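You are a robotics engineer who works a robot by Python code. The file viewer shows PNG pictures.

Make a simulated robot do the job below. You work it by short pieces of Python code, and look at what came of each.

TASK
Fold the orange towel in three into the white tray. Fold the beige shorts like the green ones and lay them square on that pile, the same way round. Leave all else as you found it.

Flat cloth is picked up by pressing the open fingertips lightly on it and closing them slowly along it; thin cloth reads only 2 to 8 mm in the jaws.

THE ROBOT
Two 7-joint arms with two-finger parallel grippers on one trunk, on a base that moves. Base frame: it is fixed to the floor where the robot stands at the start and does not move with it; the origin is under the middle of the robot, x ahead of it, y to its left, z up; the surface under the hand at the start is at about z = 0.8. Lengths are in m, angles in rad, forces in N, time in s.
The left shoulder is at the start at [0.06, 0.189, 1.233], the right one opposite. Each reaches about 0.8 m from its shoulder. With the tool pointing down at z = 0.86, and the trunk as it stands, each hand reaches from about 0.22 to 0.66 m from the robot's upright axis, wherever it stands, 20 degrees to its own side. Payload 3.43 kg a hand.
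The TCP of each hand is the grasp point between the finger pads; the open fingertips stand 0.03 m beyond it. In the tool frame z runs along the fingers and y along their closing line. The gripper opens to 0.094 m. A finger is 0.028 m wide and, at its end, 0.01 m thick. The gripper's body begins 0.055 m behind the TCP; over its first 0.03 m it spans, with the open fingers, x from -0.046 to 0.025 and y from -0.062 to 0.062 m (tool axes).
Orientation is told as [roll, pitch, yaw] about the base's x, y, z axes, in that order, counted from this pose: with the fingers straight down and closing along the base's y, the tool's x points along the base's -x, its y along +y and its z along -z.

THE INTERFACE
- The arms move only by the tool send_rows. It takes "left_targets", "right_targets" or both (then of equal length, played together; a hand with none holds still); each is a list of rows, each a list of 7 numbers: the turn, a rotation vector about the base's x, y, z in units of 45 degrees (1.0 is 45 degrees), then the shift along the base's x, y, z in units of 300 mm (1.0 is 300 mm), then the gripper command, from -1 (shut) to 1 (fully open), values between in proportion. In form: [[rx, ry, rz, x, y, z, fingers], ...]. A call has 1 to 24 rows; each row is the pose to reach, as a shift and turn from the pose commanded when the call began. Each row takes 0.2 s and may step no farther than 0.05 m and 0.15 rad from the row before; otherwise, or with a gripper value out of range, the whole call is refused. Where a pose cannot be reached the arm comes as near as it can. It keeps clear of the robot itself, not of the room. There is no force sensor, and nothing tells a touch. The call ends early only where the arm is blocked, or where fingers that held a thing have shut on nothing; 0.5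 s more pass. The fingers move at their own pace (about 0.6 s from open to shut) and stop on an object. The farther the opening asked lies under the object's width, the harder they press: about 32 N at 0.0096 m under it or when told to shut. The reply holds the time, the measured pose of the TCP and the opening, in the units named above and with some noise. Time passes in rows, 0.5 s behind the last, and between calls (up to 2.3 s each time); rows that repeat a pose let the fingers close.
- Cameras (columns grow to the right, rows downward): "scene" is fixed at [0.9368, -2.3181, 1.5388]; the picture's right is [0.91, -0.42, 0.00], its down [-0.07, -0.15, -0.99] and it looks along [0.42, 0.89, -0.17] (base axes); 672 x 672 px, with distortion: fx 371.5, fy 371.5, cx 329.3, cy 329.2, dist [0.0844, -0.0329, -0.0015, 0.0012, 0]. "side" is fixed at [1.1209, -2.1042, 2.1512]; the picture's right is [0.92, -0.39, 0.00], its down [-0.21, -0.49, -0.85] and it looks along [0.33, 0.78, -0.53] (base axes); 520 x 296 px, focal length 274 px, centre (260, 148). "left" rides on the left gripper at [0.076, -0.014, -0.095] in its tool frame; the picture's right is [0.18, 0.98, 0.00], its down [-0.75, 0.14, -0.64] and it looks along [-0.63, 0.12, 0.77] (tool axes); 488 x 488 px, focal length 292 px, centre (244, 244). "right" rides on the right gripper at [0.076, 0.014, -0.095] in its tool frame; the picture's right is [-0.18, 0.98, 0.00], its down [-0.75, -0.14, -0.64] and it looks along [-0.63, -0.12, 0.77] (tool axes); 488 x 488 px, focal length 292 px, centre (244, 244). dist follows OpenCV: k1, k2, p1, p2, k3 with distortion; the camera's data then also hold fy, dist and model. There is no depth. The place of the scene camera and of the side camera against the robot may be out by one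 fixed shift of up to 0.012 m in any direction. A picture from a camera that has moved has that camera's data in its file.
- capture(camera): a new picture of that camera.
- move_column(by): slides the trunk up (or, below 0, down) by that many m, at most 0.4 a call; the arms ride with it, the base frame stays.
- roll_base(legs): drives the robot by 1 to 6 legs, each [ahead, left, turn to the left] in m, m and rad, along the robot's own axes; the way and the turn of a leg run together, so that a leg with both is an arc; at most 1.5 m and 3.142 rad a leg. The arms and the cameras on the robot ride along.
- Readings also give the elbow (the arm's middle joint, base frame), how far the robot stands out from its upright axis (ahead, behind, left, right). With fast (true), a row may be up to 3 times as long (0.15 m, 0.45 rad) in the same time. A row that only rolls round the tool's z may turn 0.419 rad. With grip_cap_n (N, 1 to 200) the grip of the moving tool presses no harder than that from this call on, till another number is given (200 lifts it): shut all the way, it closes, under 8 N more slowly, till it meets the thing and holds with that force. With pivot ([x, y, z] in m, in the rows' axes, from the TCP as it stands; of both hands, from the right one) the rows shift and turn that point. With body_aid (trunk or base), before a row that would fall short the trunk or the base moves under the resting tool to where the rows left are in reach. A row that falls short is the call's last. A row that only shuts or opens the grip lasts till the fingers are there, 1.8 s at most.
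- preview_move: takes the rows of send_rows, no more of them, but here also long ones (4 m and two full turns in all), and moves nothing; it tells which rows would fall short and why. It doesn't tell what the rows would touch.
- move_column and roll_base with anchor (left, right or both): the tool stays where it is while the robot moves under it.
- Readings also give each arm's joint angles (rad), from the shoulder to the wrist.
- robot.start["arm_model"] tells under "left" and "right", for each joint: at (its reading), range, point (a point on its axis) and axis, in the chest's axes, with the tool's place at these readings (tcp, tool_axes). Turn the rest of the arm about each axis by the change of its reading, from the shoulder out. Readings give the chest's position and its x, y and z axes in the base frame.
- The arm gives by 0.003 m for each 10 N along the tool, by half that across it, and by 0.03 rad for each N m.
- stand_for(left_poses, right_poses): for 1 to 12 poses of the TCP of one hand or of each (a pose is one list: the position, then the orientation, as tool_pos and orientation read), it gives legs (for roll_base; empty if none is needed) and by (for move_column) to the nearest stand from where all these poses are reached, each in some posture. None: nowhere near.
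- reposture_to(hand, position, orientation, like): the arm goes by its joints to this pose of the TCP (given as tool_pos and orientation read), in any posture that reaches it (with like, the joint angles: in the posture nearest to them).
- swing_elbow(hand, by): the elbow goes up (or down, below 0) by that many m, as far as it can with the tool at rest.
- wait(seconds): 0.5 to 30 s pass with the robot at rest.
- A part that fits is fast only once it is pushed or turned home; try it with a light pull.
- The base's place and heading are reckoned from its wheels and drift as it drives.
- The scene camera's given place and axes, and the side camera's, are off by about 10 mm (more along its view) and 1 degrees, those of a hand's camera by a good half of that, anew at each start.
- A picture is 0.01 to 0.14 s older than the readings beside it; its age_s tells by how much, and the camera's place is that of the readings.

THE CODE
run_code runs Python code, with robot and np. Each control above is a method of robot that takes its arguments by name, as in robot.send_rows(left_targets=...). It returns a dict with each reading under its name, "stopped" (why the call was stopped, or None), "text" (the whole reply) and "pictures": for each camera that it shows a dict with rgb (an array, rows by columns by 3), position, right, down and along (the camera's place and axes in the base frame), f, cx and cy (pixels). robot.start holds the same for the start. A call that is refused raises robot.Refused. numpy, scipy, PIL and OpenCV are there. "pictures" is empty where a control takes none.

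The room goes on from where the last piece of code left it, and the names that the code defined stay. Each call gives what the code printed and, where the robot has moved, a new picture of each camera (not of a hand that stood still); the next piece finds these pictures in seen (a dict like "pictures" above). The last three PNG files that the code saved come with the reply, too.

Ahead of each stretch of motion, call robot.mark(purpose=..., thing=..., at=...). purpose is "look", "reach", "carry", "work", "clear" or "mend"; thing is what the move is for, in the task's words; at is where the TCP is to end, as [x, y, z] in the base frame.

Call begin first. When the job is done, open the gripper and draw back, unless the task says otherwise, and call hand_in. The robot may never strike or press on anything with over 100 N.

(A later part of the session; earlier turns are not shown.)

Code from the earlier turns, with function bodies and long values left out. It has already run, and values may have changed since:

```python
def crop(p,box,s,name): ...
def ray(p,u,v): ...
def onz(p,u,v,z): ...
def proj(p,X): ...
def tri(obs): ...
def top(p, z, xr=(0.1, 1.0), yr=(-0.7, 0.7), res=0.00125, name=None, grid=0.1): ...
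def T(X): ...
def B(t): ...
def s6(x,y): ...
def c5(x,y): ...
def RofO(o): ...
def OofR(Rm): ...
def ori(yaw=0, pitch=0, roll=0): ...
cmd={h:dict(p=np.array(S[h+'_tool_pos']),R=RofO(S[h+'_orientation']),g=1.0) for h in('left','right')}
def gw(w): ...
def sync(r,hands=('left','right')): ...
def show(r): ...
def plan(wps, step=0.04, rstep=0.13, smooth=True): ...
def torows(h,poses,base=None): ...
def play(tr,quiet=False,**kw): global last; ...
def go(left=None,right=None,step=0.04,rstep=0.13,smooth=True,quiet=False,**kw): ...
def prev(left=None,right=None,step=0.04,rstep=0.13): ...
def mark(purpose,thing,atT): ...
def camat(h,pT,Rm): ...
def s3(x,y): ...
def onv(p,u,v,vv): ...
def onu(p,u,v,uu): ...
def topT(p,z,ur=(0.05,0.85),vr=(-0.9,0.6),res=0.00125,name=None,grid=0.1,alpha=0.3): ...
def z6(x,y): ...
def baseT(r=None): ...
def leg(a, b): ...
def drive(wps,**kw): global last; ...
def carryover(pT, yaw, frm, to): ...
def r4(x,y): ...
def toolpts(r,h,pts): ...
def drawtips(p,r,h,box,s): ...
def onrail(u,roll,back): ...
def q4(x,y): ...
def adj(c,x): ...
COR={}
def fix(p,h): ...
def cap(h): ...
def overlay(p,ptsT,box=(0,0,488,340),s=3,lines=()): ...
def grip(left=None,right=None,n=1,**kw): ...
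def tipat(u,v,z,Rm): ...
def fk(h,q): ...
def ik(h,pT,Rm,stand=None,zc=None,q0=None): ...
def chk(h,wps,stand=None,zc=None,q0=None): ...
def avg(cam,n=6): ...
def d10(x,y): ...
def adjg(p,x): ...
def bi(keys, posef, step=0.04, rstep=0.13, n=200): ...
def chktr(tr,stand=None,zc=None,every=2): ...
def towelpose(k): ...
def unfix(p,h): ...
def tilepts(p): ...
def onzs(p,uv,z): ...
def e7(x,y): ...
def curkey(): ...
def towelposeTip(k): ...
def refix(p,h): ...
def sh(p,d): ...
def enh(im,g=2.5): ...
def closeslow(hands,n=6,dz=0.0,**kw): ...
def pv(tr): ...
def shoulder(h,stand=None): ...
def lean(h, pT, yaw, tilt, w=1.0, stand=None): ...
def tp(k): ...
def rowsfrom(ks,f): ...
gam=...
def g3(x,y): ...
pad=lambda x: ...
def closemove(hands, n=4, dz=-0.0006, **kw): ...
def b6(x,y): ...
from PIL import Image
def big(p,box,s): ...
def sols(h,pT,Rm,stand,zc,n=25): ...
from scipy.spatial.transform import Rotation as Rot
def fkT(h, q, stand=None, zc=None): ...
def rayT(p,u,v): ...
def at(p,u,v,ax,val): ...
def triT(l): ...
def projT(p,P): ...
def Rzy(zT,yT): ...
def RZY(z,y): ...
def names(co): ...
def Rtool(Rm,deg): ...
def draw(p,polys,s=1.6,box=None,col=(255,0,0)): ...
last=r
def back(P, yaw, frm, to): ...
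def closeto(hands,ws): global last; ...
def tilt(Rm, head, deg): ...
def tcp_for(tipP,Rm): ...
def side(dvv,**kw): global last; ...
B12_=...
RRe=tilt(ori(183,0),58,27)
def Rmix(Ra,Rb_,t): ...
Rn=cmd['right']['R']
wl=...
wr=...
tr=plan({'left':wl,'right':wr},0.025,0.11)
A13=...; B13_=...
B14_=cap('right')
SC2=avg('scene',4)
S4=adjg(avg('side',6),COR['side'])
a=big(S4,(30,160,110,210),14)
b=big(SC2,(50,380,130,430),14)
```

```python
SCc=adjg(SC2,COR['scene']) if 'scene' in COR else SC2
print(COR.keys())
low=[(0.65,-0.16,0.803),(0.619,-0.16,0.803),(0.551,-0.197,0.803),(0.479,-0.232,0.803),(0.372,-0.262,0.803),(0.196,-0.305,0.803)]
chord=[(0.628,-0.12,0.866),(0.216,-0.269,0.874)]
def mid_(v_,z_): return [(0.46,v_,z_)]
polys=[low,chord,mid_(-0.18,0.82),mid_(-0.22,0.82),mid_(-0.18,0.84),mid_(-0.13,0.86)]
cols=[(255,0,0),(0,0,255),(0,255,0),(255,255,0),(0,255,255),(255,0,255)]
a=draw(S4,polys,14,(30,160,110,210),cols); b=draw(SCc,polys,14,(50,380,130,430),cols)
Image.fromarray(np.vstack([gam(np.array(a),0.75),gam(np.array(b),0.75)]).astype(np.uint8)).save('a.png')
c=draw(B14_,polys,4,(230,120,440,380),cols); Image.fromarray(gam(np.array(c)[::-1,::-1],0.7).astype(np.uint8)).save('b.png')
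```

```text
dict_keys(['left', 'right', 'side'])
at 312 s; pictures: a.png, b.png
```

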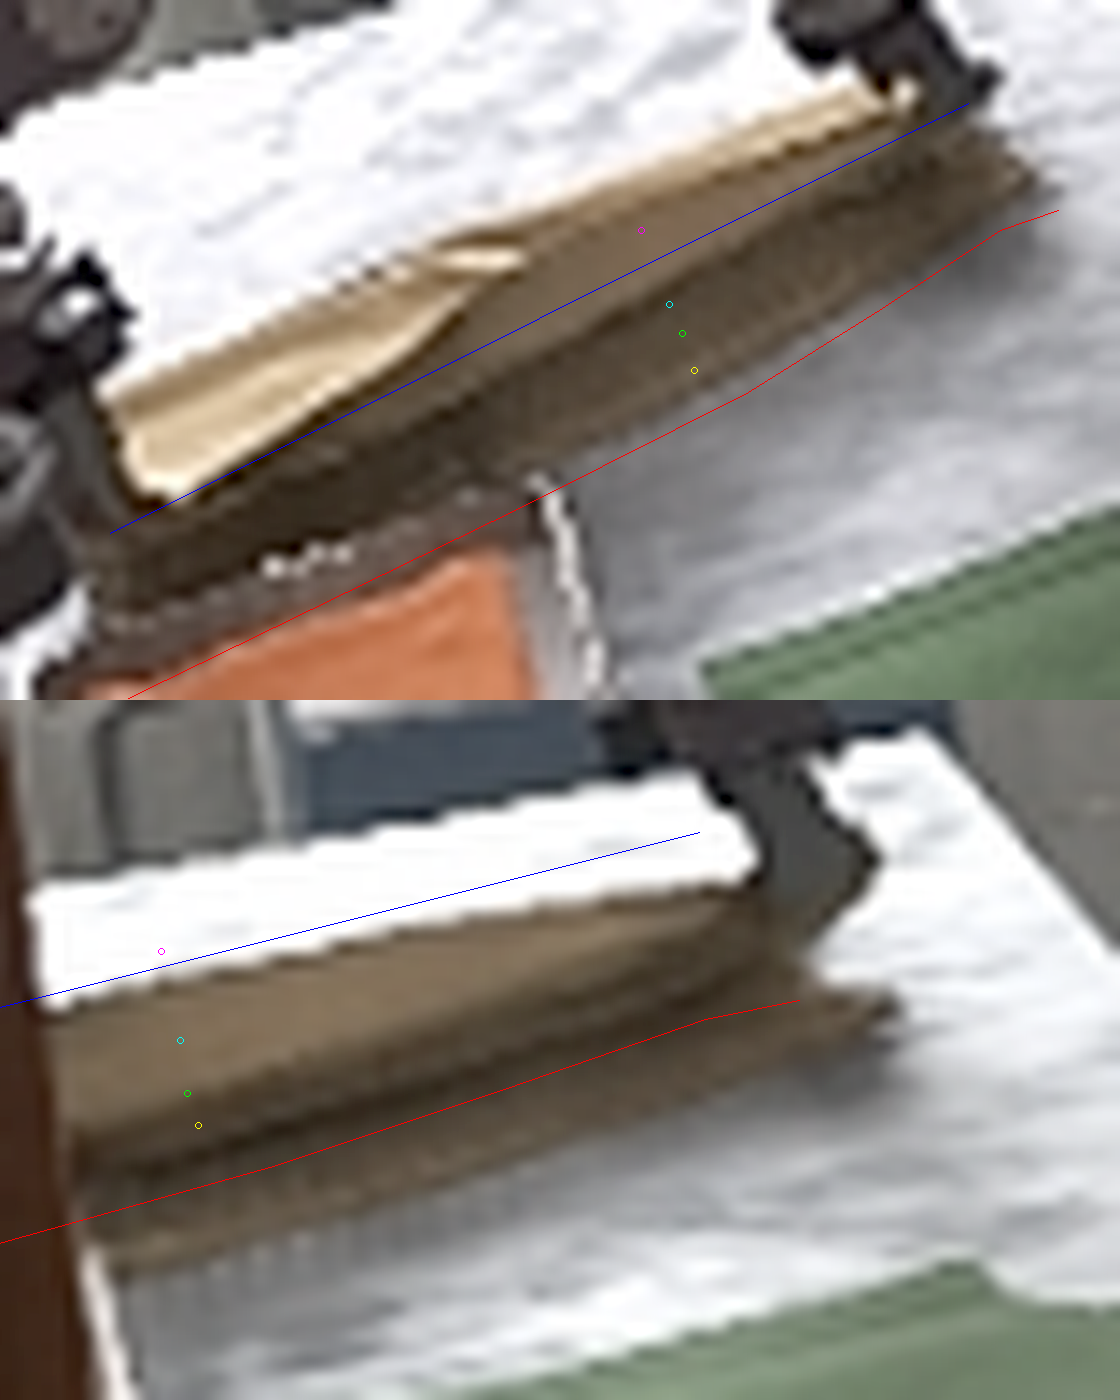

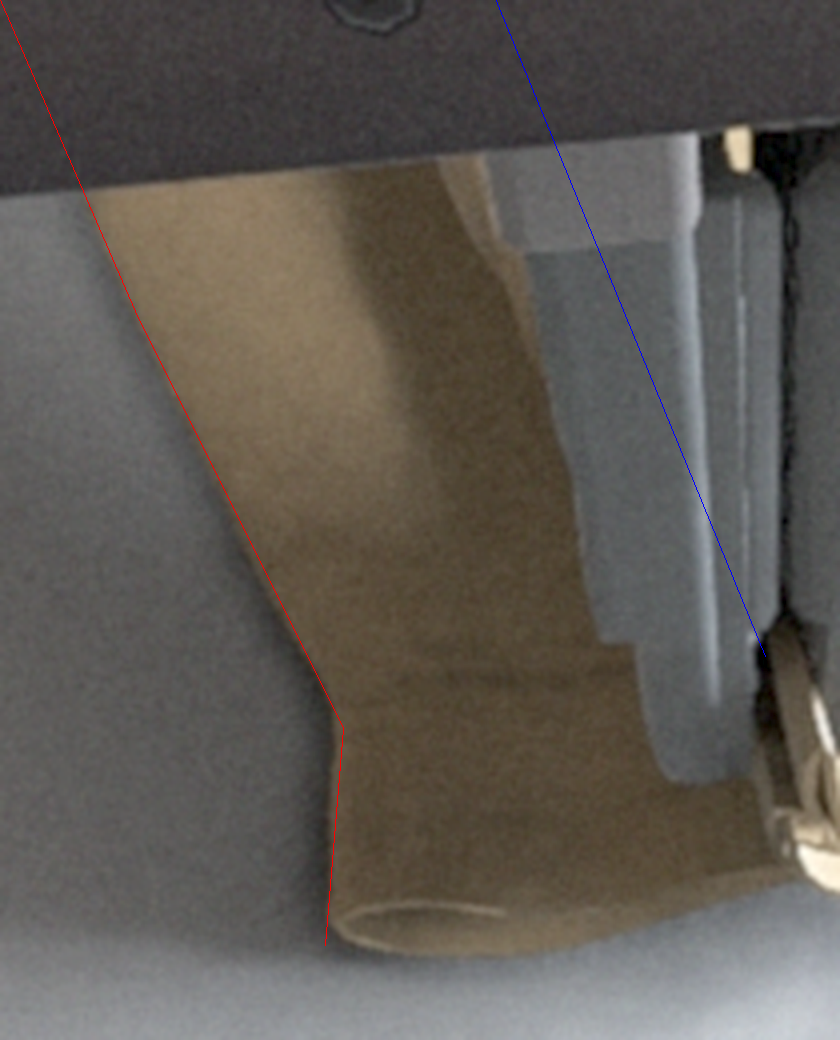

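```python
Rl=ori(-35,0)
wl=[([0.213,-0.283,0.892],Rl,-1),([0.212,-0.286,0.876],Rl,-1),([0.214,-0.281,0.860],Rl,-1),([0.216,-0.276,0.849],Rl,-1)]
wr=[(tcp_for(P_,RRe),RRe,-1) for P_ in ([0.628,-0.148,0.856],[0.628,-0.153,0.840],[0.628,-0.139,0.826],[0.627,-0.124,0.819])]
tr=plan({'left':wl,'right':wr},0.012,0.11)
if pv(tr):
    play(tr)
    A15=cap('left'); B15_=cap('right')
    SC2=avg('scene',4); S4=adjg(avg('side',6),COR['side'])
    a=big(S4,(30,160,110,210),14); b=big(SC2,(50,380,130,430),14)
    Image.fromarray(np.vstack([gam(np.array(a),0.75),gam(np.array(b),0.75)]).astype(np.uint8)).save('a.png')
```

```text
7 every row is in reach
t 313.3 stopped None
left T [ 0.216 -0.277  0.85 ] cmd [ 0.216 -0.276  0.849] o [  0.   -0.3 -34.8] w 0.0035 q [-0.717, 0.698, 0.604, 2.03, -0.009, -0.195, -0.497]
right T [ 0.619 -0.137  0.845] cmd [ 0.62  -0.136  0.846] o [ -22.7   14.9 -180.3] w 0.0061 q [-0.117, 1.257, 0.326, 0.834, 0.447, 0.295, -2.857]
at 314 s; pictures: scene, right, left, side, a.png
```

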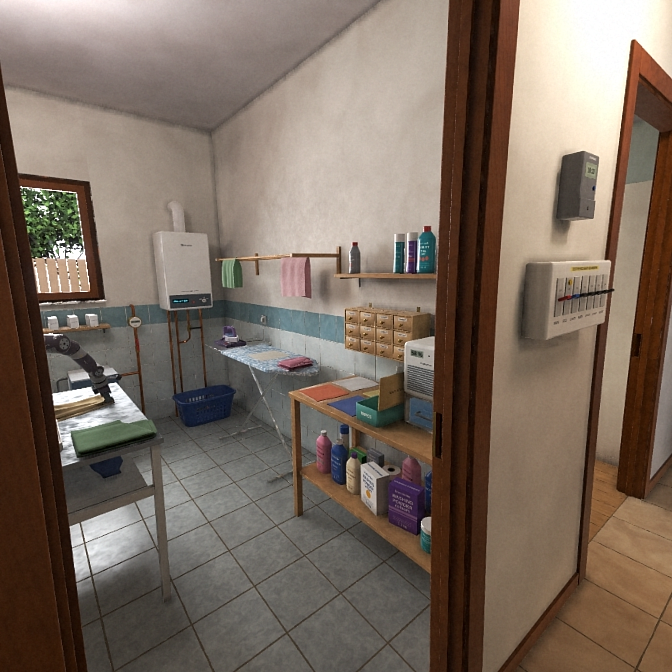

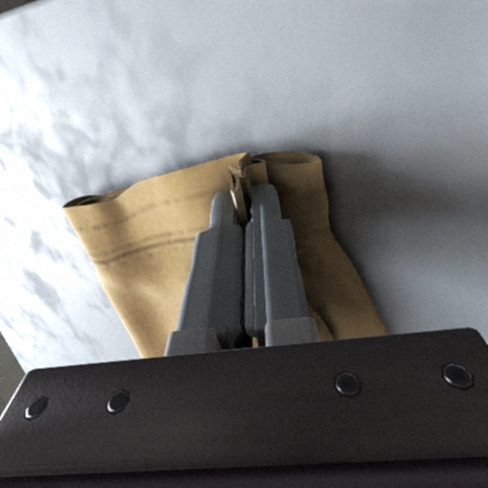

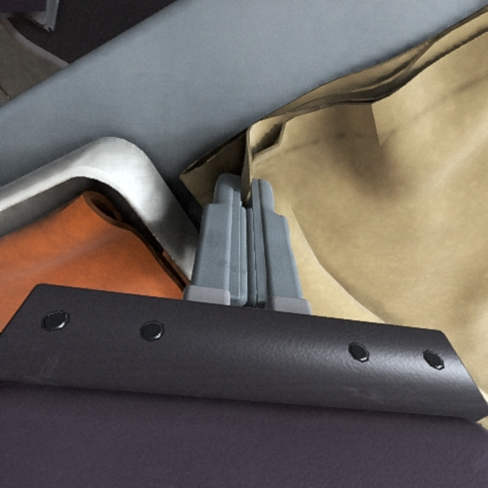

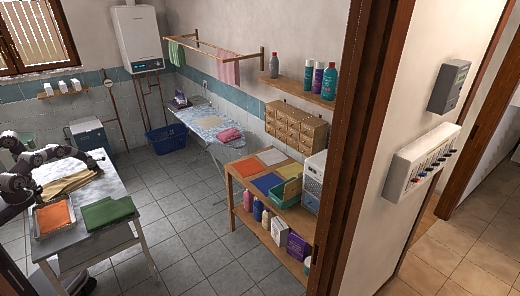

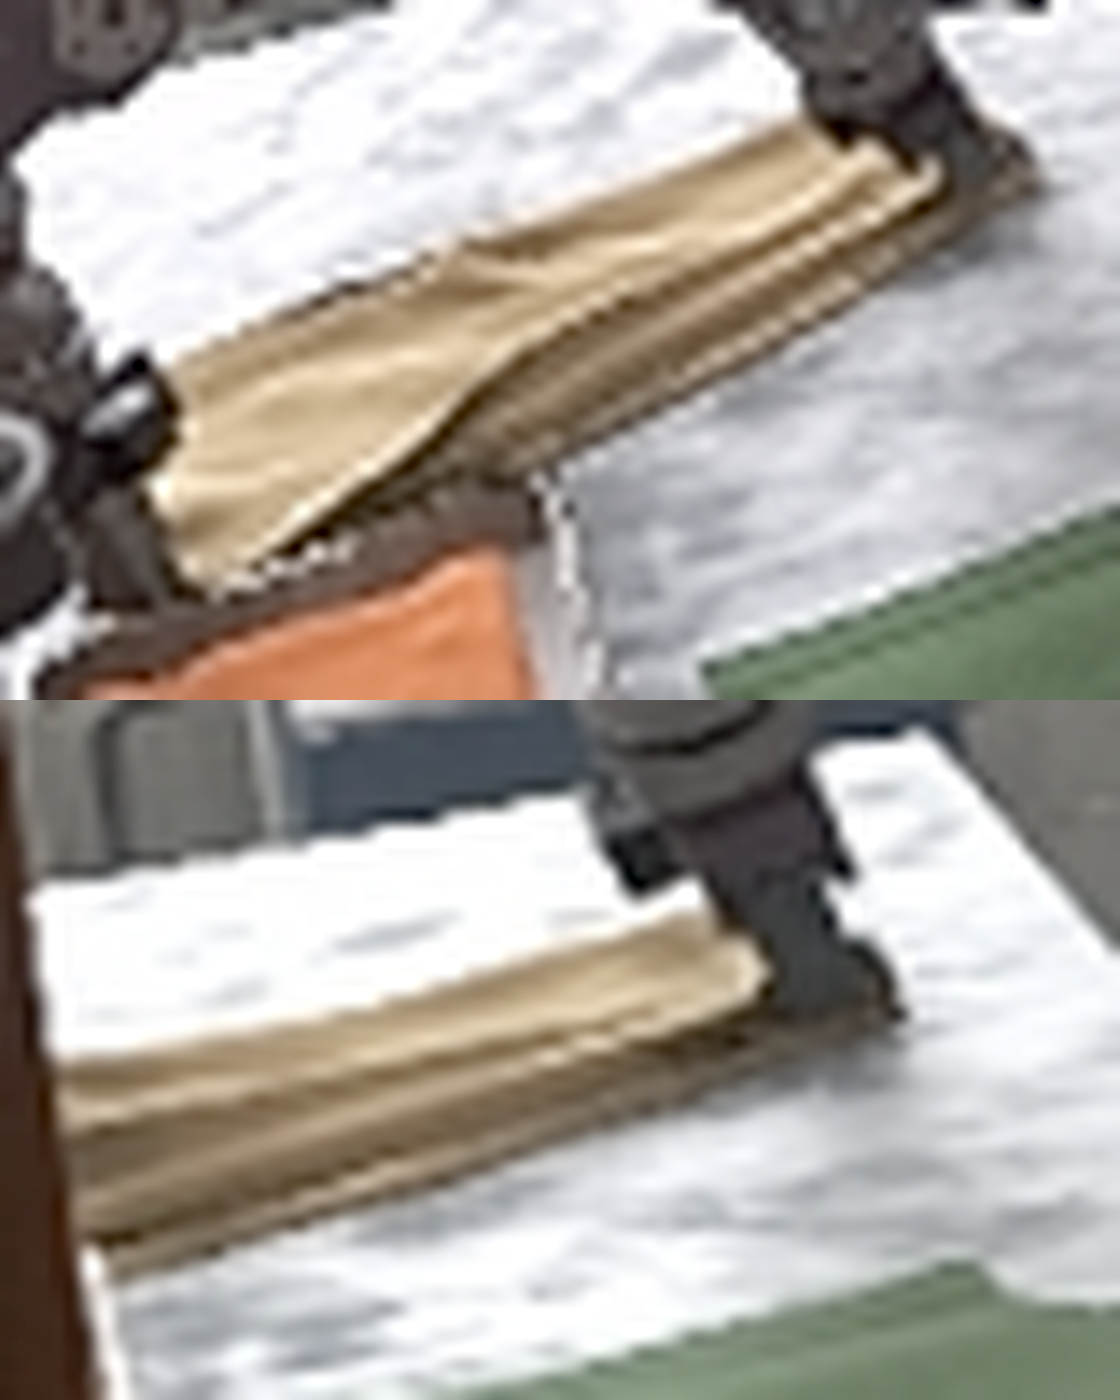

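```python
print('hem corner',at(A15,180,177,2,0.803),'rim',at(A15,165,190,2,0.84),at(A15,195,245,2,0.84))
print('waist corner',at(B15_,321,157,2,0.808),'fold',at(B15_,64,208,2,0.812),at(B15_,140,356,2,0.812),'top corner',at(B15_,247,153,2,0.82))
```

```text
hem corner [ 0.198 -0.305  0.803] rim [ 0.187 -0.298  0.84 ] [ 0.217 -0.301  0.84 ]
waist corner [ 0.651 -0.156  0.808] fold [0.618 0.023 0.812] [ 0.483 -0.005  0.812] top corner [ 0.655 -0.127  0.82 ]
at 314 s; pictures: none, as the robot has not moved
```

```python
mark('clear','beige shorts, let go of the folded-over side',[0.25,-0.20,1.0])
wl=[([0.218,-0.272,0.847],Rl,gw(0.012)),([0.221,-0.267,0.847],Rl,gw(0.022)),([0.222,-0.266,0.848],Rl,gw(0.022))]
wr=[(tcp_for(P_,RRe),RRe,gw(w_)) for P_,w_ in (([0.625,-0.125,0.817],0.016),([0.624,-0.127,0.817],0.03),([0.624,-0.132,0.817],0.03))]
play(plan({'left':wl,'right':wr},0.02,0.11,False),quiet=True)
wl=[([0.222,-0.266,0.875],Rl,gw(0.022)),([0.23,-0.24,0.93],ori(-20,0),gw(0.03)),([0.25,-0.19,1.03],ori(10,0),gw(0.045))]
R_3=tilt(ori(170,0),52,24)
wr=[(tcp_for([0.624,-0.162,0.82],RRe),RRe,gw(0.03)),(tcp_for([0.61,-0.175,0.88],RRe),RRe,gw(0.035)),(tcp_for([0.55,-0.17,1.0],tilt(ori(170,0),50,8)),tilt(ori(170,0),50,8),gw(0.045))]
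tr=plan({'left':wl,'right':wr},0.03,0.11); chktr(tr)
if pv(tr):
    play(tr)
    A16=cap('left'); B16_=cap('right')
    Image.fromarray(np.hstack([A16['rgb'][:340][::-1,::-1],B16_['rgb'][:340][::-1,::-1]])).resize((1708,595),Image.LANCZOS).save('a.png')
    SC2=avg('scene',4); S4=adjg(avg('side',6),COR['side'])
    a=big(S4,(30,160,110,210),14); b=big(SC2,(50,380,130,430),14)
    Image.fromarray(np.vstack([gam(np.array(a),0.75),gam(np.array(b),0.75)]).astype(np.uint8)).save('b.png')
```

```text
left 9 rows; end q [-0.39  0.26  0.26  2.21  0.    0.4  -0.05] short: []
right 9 rows; end q [-0.2   0.61  0.66  0.85  0.01  0.89 -2.15] short: []
9 every row is in reach
t 317.0 stopped None
left T [ 0.251 -0.19   1.031] cmd [ 0.25 -0.19  1.03] o [-0.2  0.3 10.3] w 0.0455 q [-0.401, 0.239, 0.298, 2.194, 0.005, 0.414, -0.04]
right T [ 0.547 -0.173  1.029] cmd [ 0.547 -0.173  1.03 ] o [  -6.9    3.9 -190.3] w 0.0458 q [-0.202, 0.616, 0.593, 0.932, 0.01, 0.859, -2.154]
at 317 s; pictures: scene, right, left, side, a.png, b.png
```

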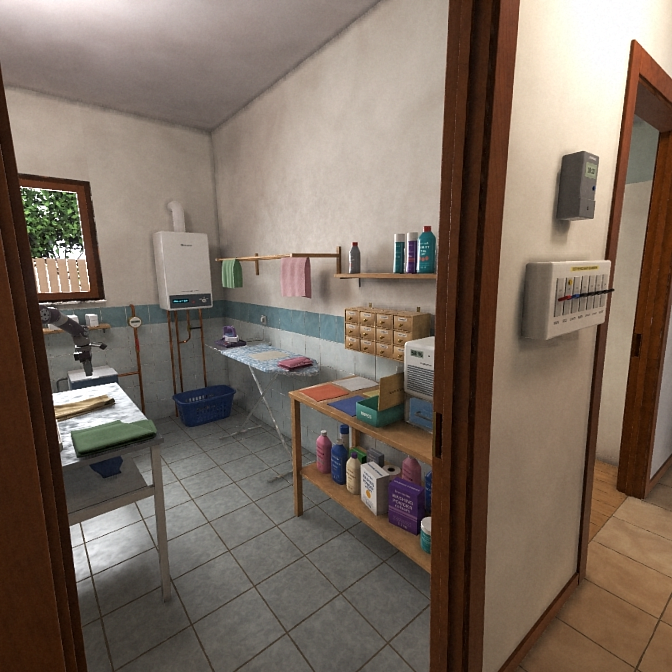

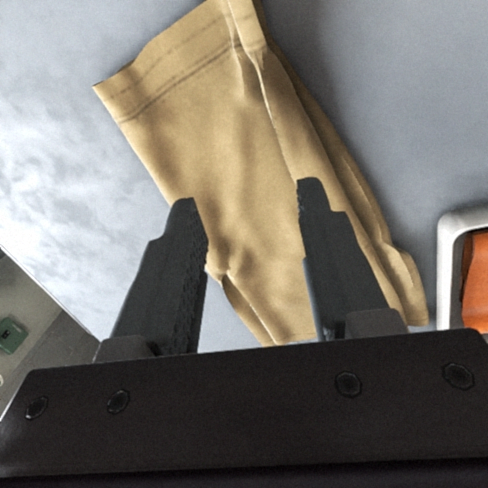

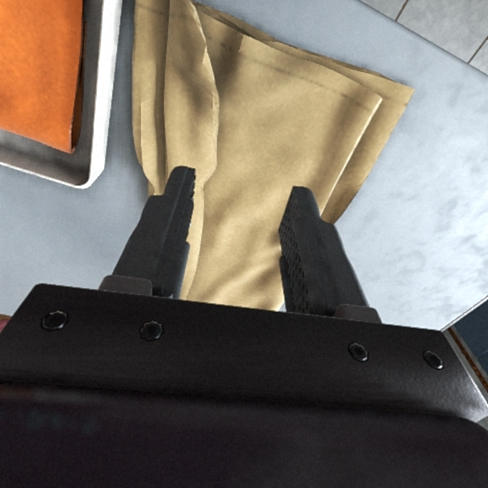

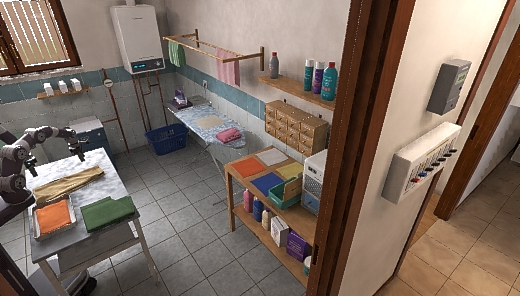

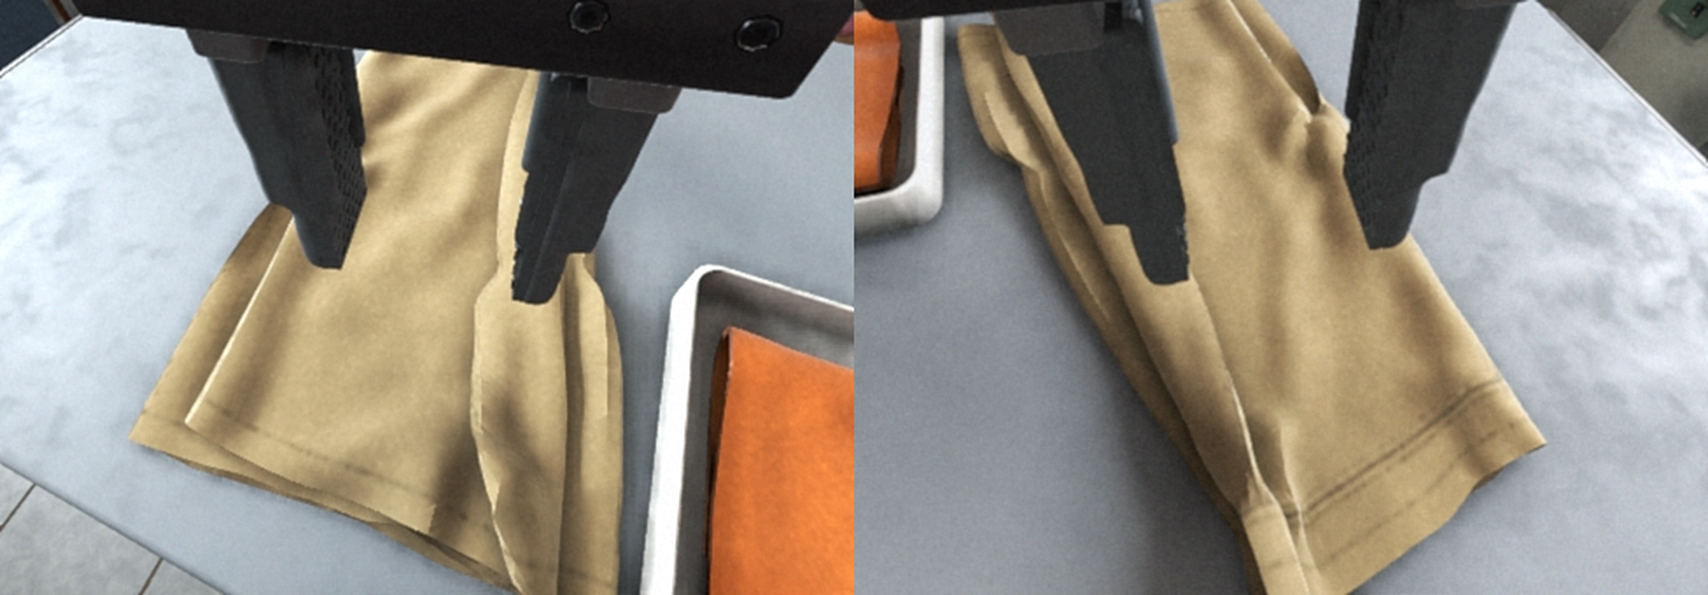

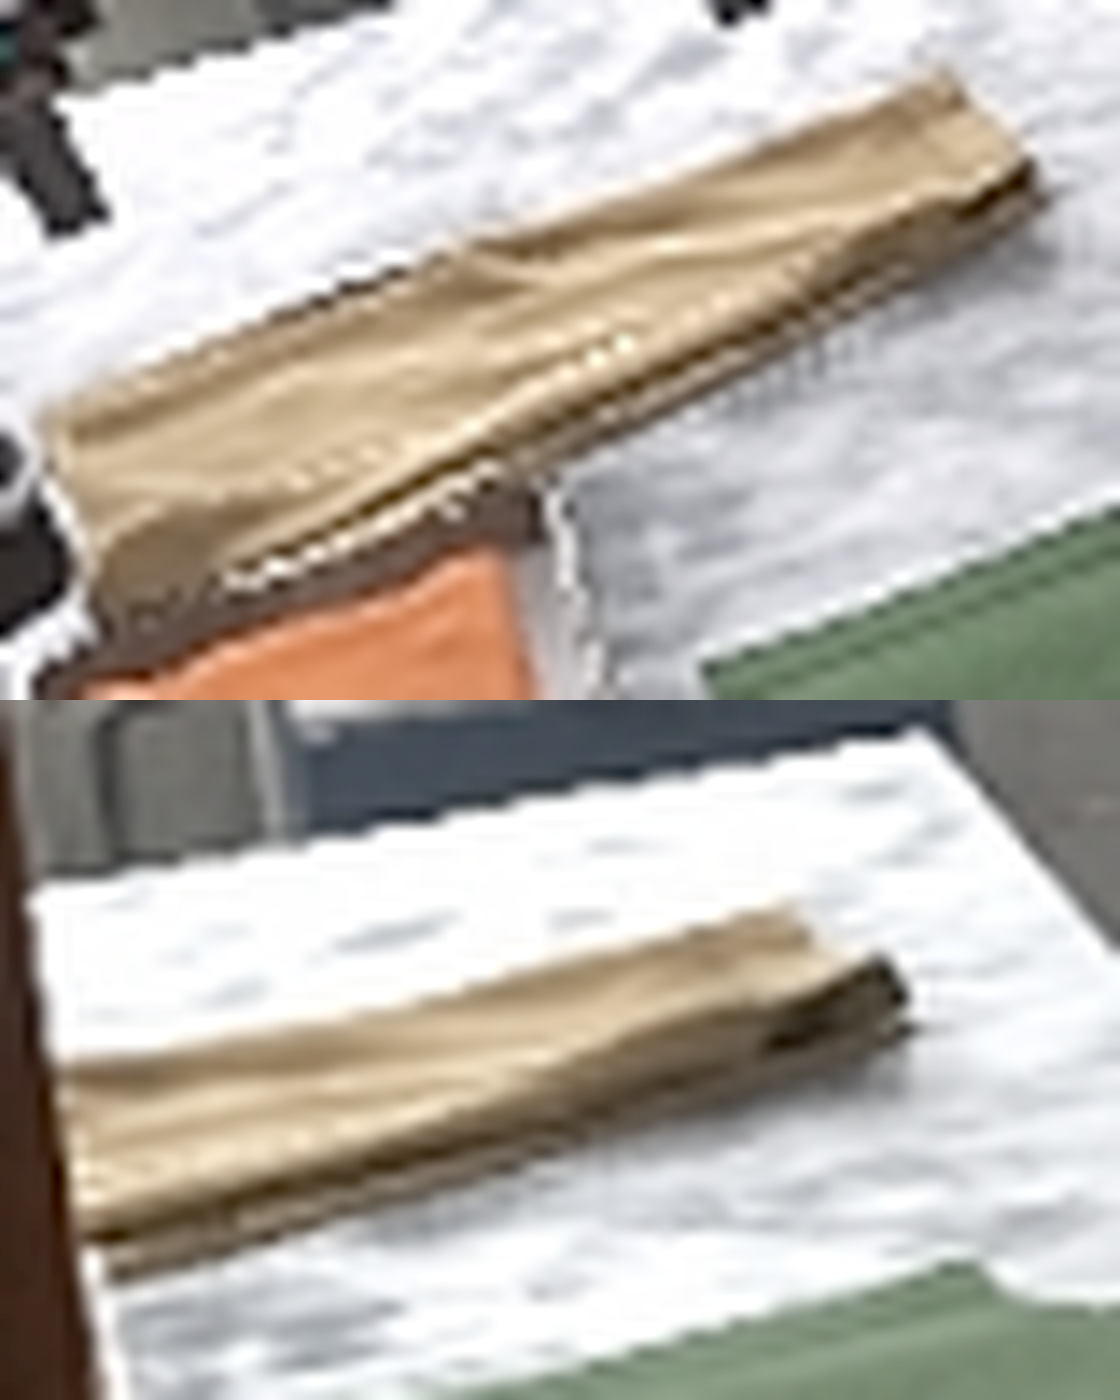

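```python
ims=[topT(p_,0.812,(0.13,0.69),(-0.36,0.08),0.0005,grid=0.05,alpha=0.2) for p_ in (A16,B16_)]
Image.fromarray(np.hstack(ims)).save('a.png')
Image.fromarray(np.hstack([np.array(big(A16,(120,0,260,310),4))[::-1,::-1],np.array(big(B16_,(200,0,450,310),4))[::-1,::-1]])).save('b.png')
```

```text
at 317 s; pictures: a.png, b.png
```

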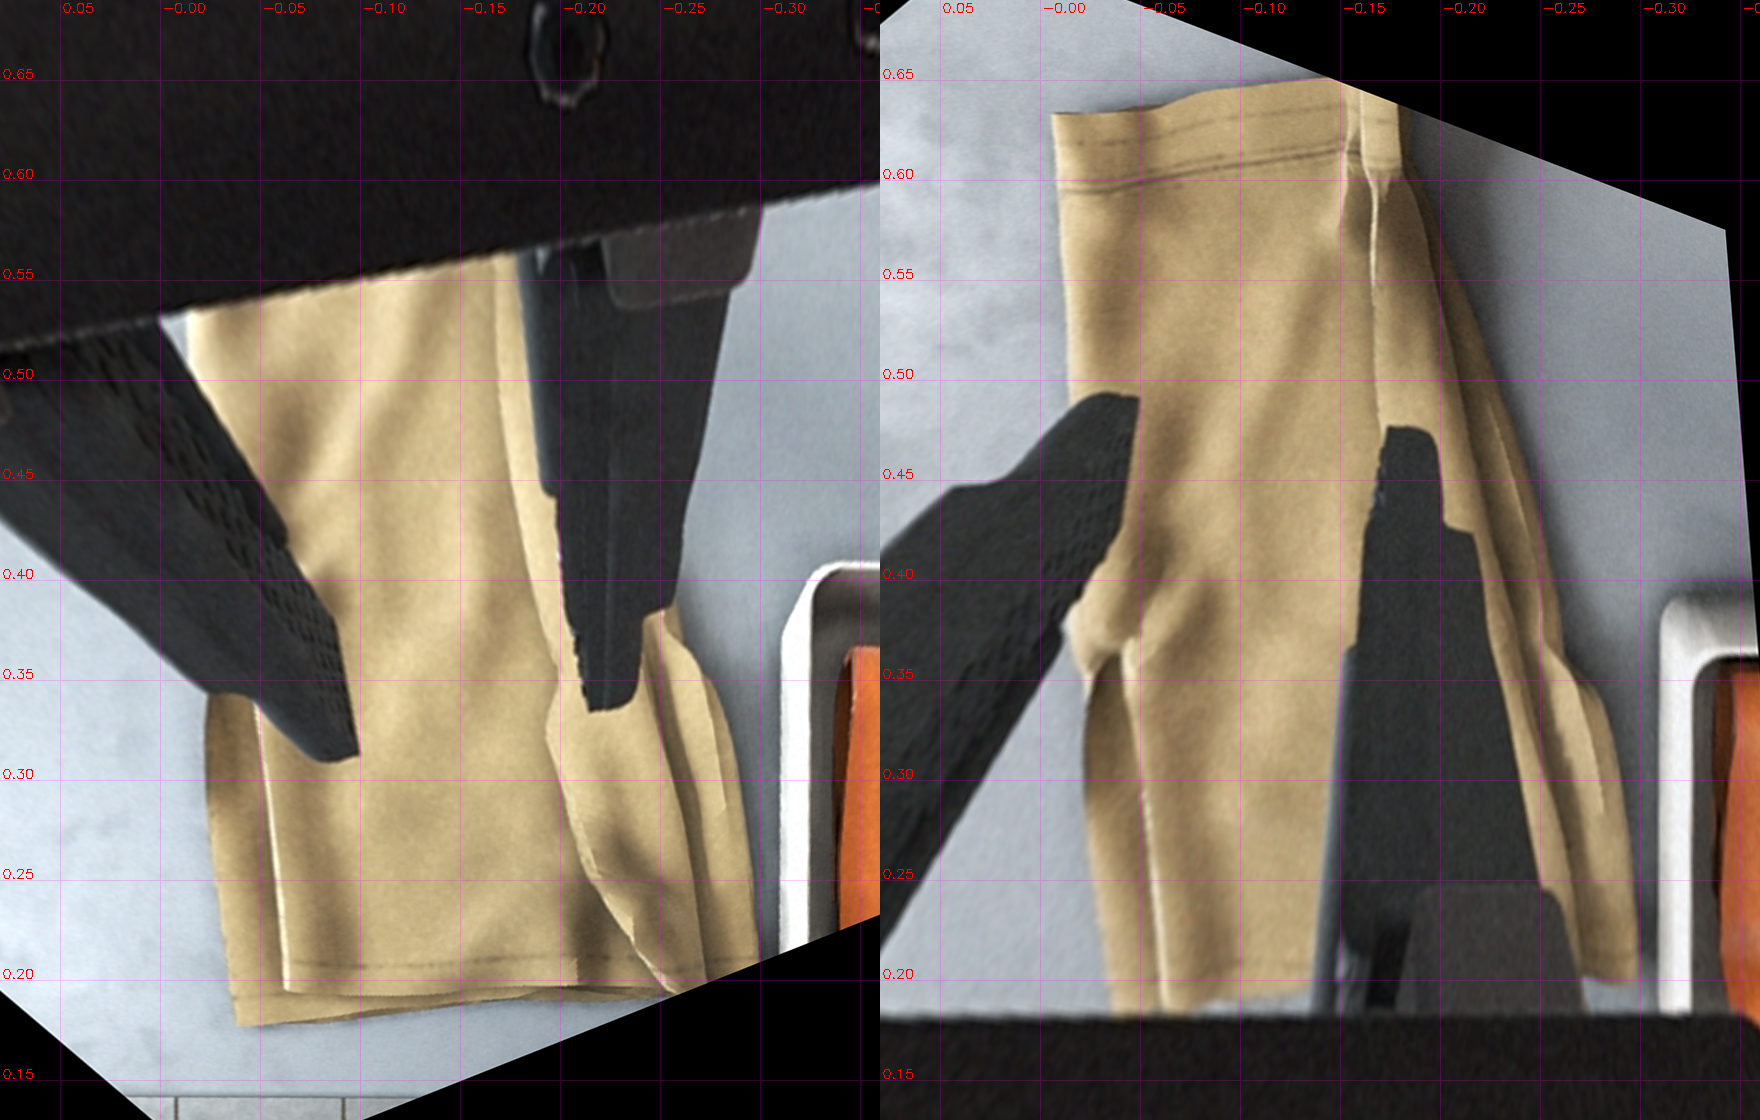

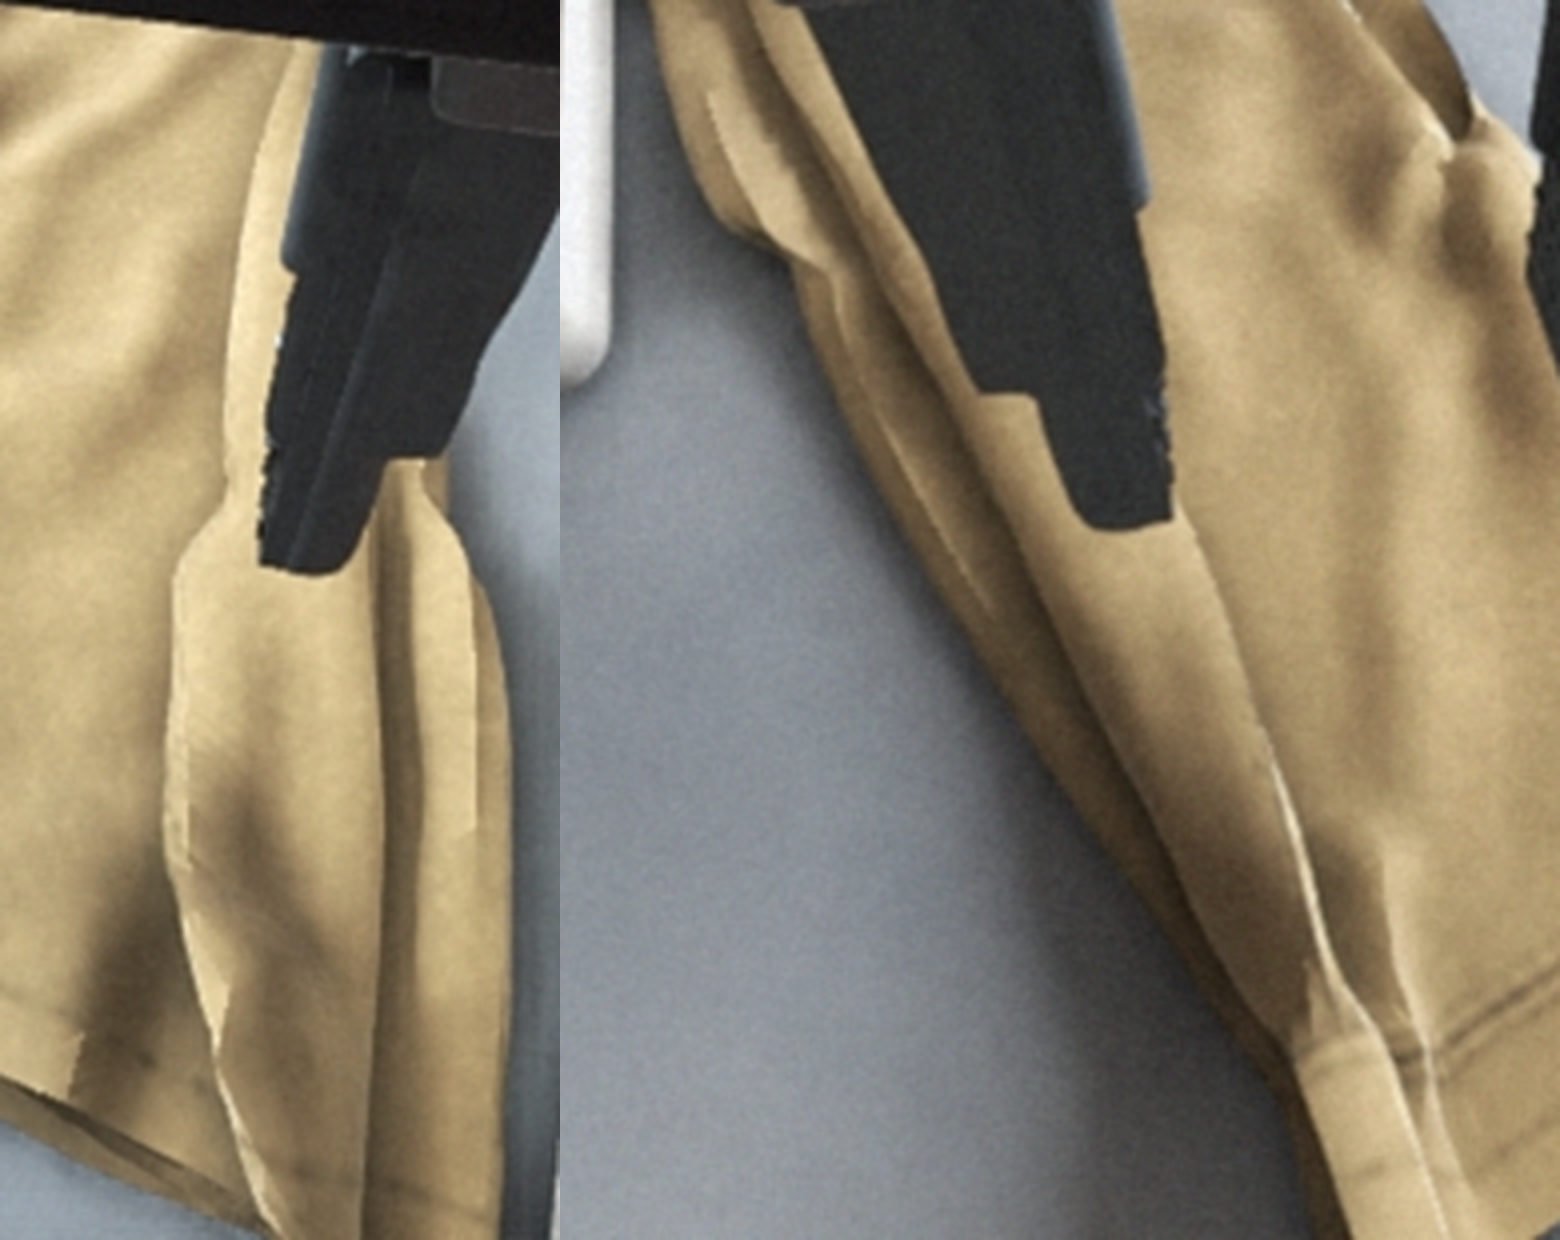

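```python
mark('mend','beige shorts, turned-back side seam',[0.265,-0.228,0.90])
tr=plan({'left':[([0.265,-0.226,0.905],ori(8,0),gw(0.074))],'right':[([0.555,-0.178,0.905],ori(190,0),gw(0.055))]},0.03,0.11); chktr(tr)
if pv(tr):
    play(tr)
    A17=cap('left'); B17_=cap('right')
    Image.fromarray(np.hstack([A17['rgb'][:340][::-1,::-1],B17_['rgb'][:340][::-1,::-1]])).resize((1952,680),Image.LANCZOS).save('a.png')
```

```text
left 5 rows; end q [-0.52  0.59  0.47  2.01  0.02  0.07  0.03] short: []
right 5 rows; end q [-0.19  1.05  0.49  0.7  -0.    0.91 -2.51] short: []
5 every row is in reach
t 318.8 stopped None
left T [ 0.266 -0.227  0.905] cmd [ 0.265 -0.226  0.905] o [0.1 0.2 8.1] w 0.0745 q [-0.536, 0.579, 0.478, 2.011, -0.035, 0.075, 0.096]
right T [ 0.555 -0.179  0.905] cmd [ 0.555 -0.178  0.905] o [   0.    -0.1 -170. ] w 0.0557 q [-0.188, 1.023, 0.499, 0.723, 0.0, 0.895, -2.513]
at 319 s; pictures: scene, right, left, side, a.png
```

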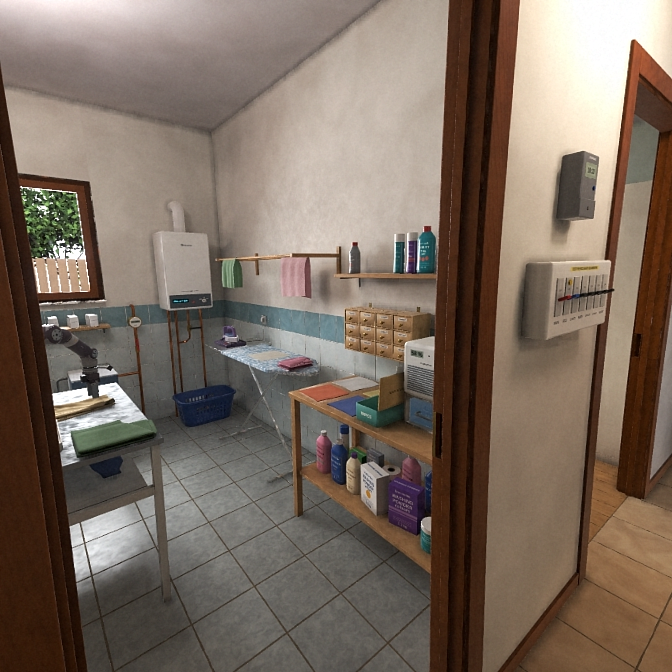

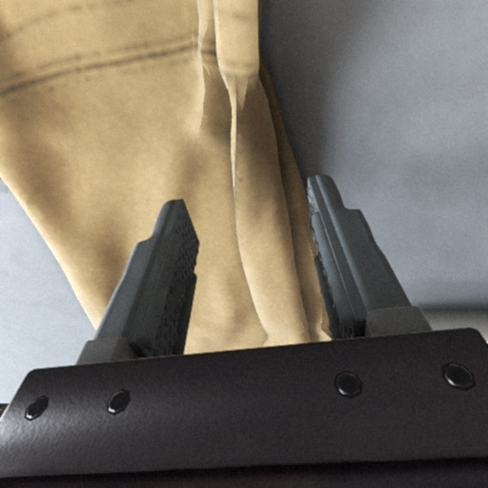

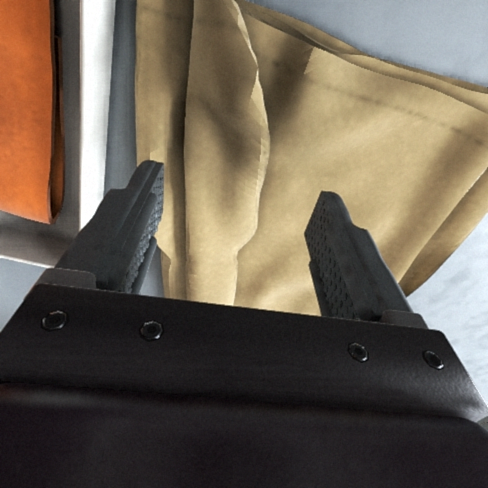

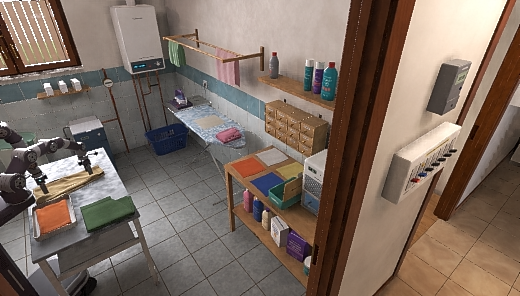

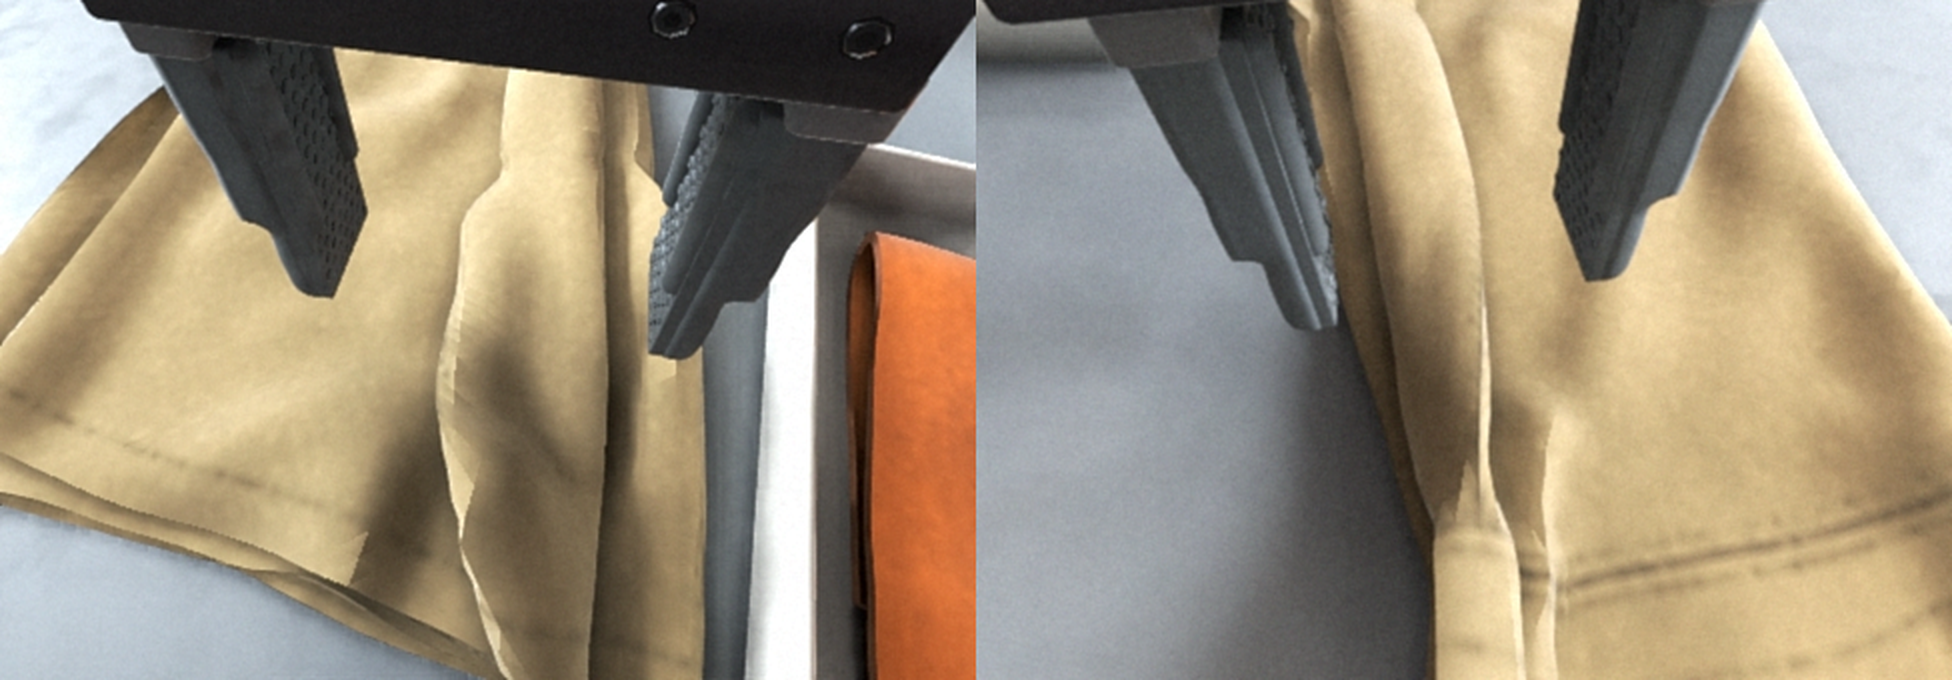

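```python
for a_,b_ in [((203.75,185),(236.5,254)),((202.5,63.75),(252,109)),((212.5,93.75),(260.5,140)),((239.5,52),(305,73.5))]:
    print(triT([(A16,*a_),(A17,*b_)]))
for a_,b_ in [((262,69.5),(242,109)),((272,122.5),(234,190))]:
    print(triT([(B16_,*a_),(B17_,*b_)]))
ims=[topT(A17,0.817,(0.17,0.42),(-0.33,-0.13),0.0003,grid=0.02,alpha=0.2),topT(B17_,0.817,(0.40,0.65),(-0.28,-0.08),0.0003,grid=0.02,alpha=0.2)]
Image.fromarray(np.hstack(ims)).save('a.png')
```

```text
(array([ 0.354, -0.199,  0.808]), [array([-0.7,  0.3]), array([ 1. , -0.4])])
(array([ 0.227, -0.234,  0.851]), [array([-0.9,  1.3]), array([ 1.6, -2.1])])
(array([ 0.251, -0.219,  0.819]), [array([ 0.2, -0.2]), array([-0.3,  0.4])])
(array([ 0.211, -0.207,  0.81 ]), [array([ 0.3, -1. ]), array([-0.5,  1.6])])
(array([ 0.591, -0.175,  0.835]), [array([ 0.4, -0.5]), array([-0.8,  0.5])])
(array([ 0.55 , -0.17 ,  0.841]), [array([-0.2,  0.2]), array([ 0.4, -0.1])])
at 319 s; pictures: a.png
```

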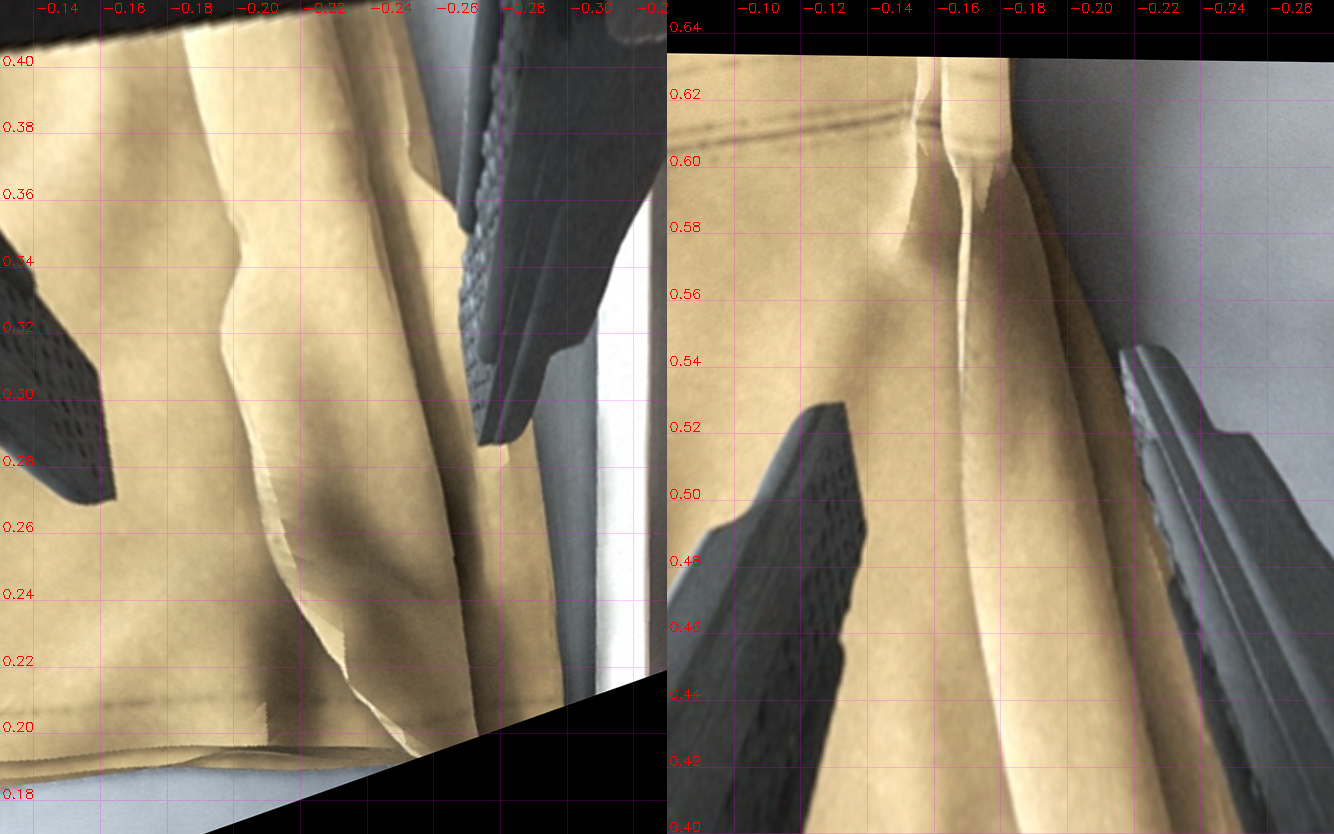

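```python
Rl=ori(8,0); Rr=ori(190,0)
go(left=[([0.26,-0.231,0.845],Rl,gw(0.074))],right=[([0.552,-0.179,0.849],Rr,gw(0.055))],step=0.025,quiet=True)
wl=[];wr=[]
for t in np.linspace(0,1,8)[1:]:
    wl.append(([0.26+0.004*t,-0.231-0.028*min(1,t*1.1),0.845],Rl,gw(0.074*(1-t)) if t<1 else -1))
    wr.append(([0.552+0.002*t,-0.179-0.014*min(1,t*1.1),0.849],Rr,gw(0.055*(1-t)) if t<1 else -1))
def rowsabs(wps):
    out={}
    for h_,w_ in wps.items():
        rows=[]
        for P_,R_,g_ in w_:
            rv=Rot.from_matrix(R_@cmd[h_]['R'].T).as_rotvec()/np.radians(45); dp=(B(np.array(P_,float))-cmd[h_]['p'])/0.3
            rows.append([float(x_) for x_ in (*rv,*dp,np.clip(g_,-1,1))])
        out[h_+'_targets']=rows
    return out
def playabs(wps,**kw):
    global last
    r=robot.send_rows(**rowsabs(wps),**kw); last=r
    if r['stopped'] is None:
        for h_,w_ in wps.items(): cmd[h_]['p']=B(np.array(w_[-1][0],float)); cmd[h_]['R']=w_[-1][1]; cmd[h_]['g']=w_[-1][2]
    else: sync(r)
    show(r)
playabs({'left':wl+[wl[-1]],'right':wr+[wr[-1]]})
A18=cap('left'); B18_=cap('right')
Image.fromarray(np.hstack([A18['rgb'][:340][::-1,::-1],B18_['rgb'][:340][::-1,::-1]])).resize((1952,680),Image.LANCZOS).save('a.png')
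SC2=avg('scene',4); S4=adjg(avg('side',6),COR['side'])
a=big(S4,(30,160,110,210),14); b=big(SC2,(50,380,130,430),14)
Image.fromarray(np.vstack([gam(np.array(a),0.75),gam(np.array(b),0.75)]).astype(np.uint8)).save('b.png')
```

```text
t 321.9 stopped None
left T [ 0.265 -0.26   0.846] cmd [ 0.264 -0.259  0.845] o [-0.1  0.3  8.1] w 0.0064 q [-0.644, 0.768, 0.51, 1.904, -0.04, -0.038, 0.209]
right T [ 0.554 -0.193  0.849] cmd [ 0.554 -0.193  0.849] o [  -0.1   -0.4 -169.9] w 0.0032 q [-0.168, 1.133, 0.515, 0.688, 0.005, 0.808, -2.538]
at 323 s; pictures: scene, right, left, side, a.png, b.png
```

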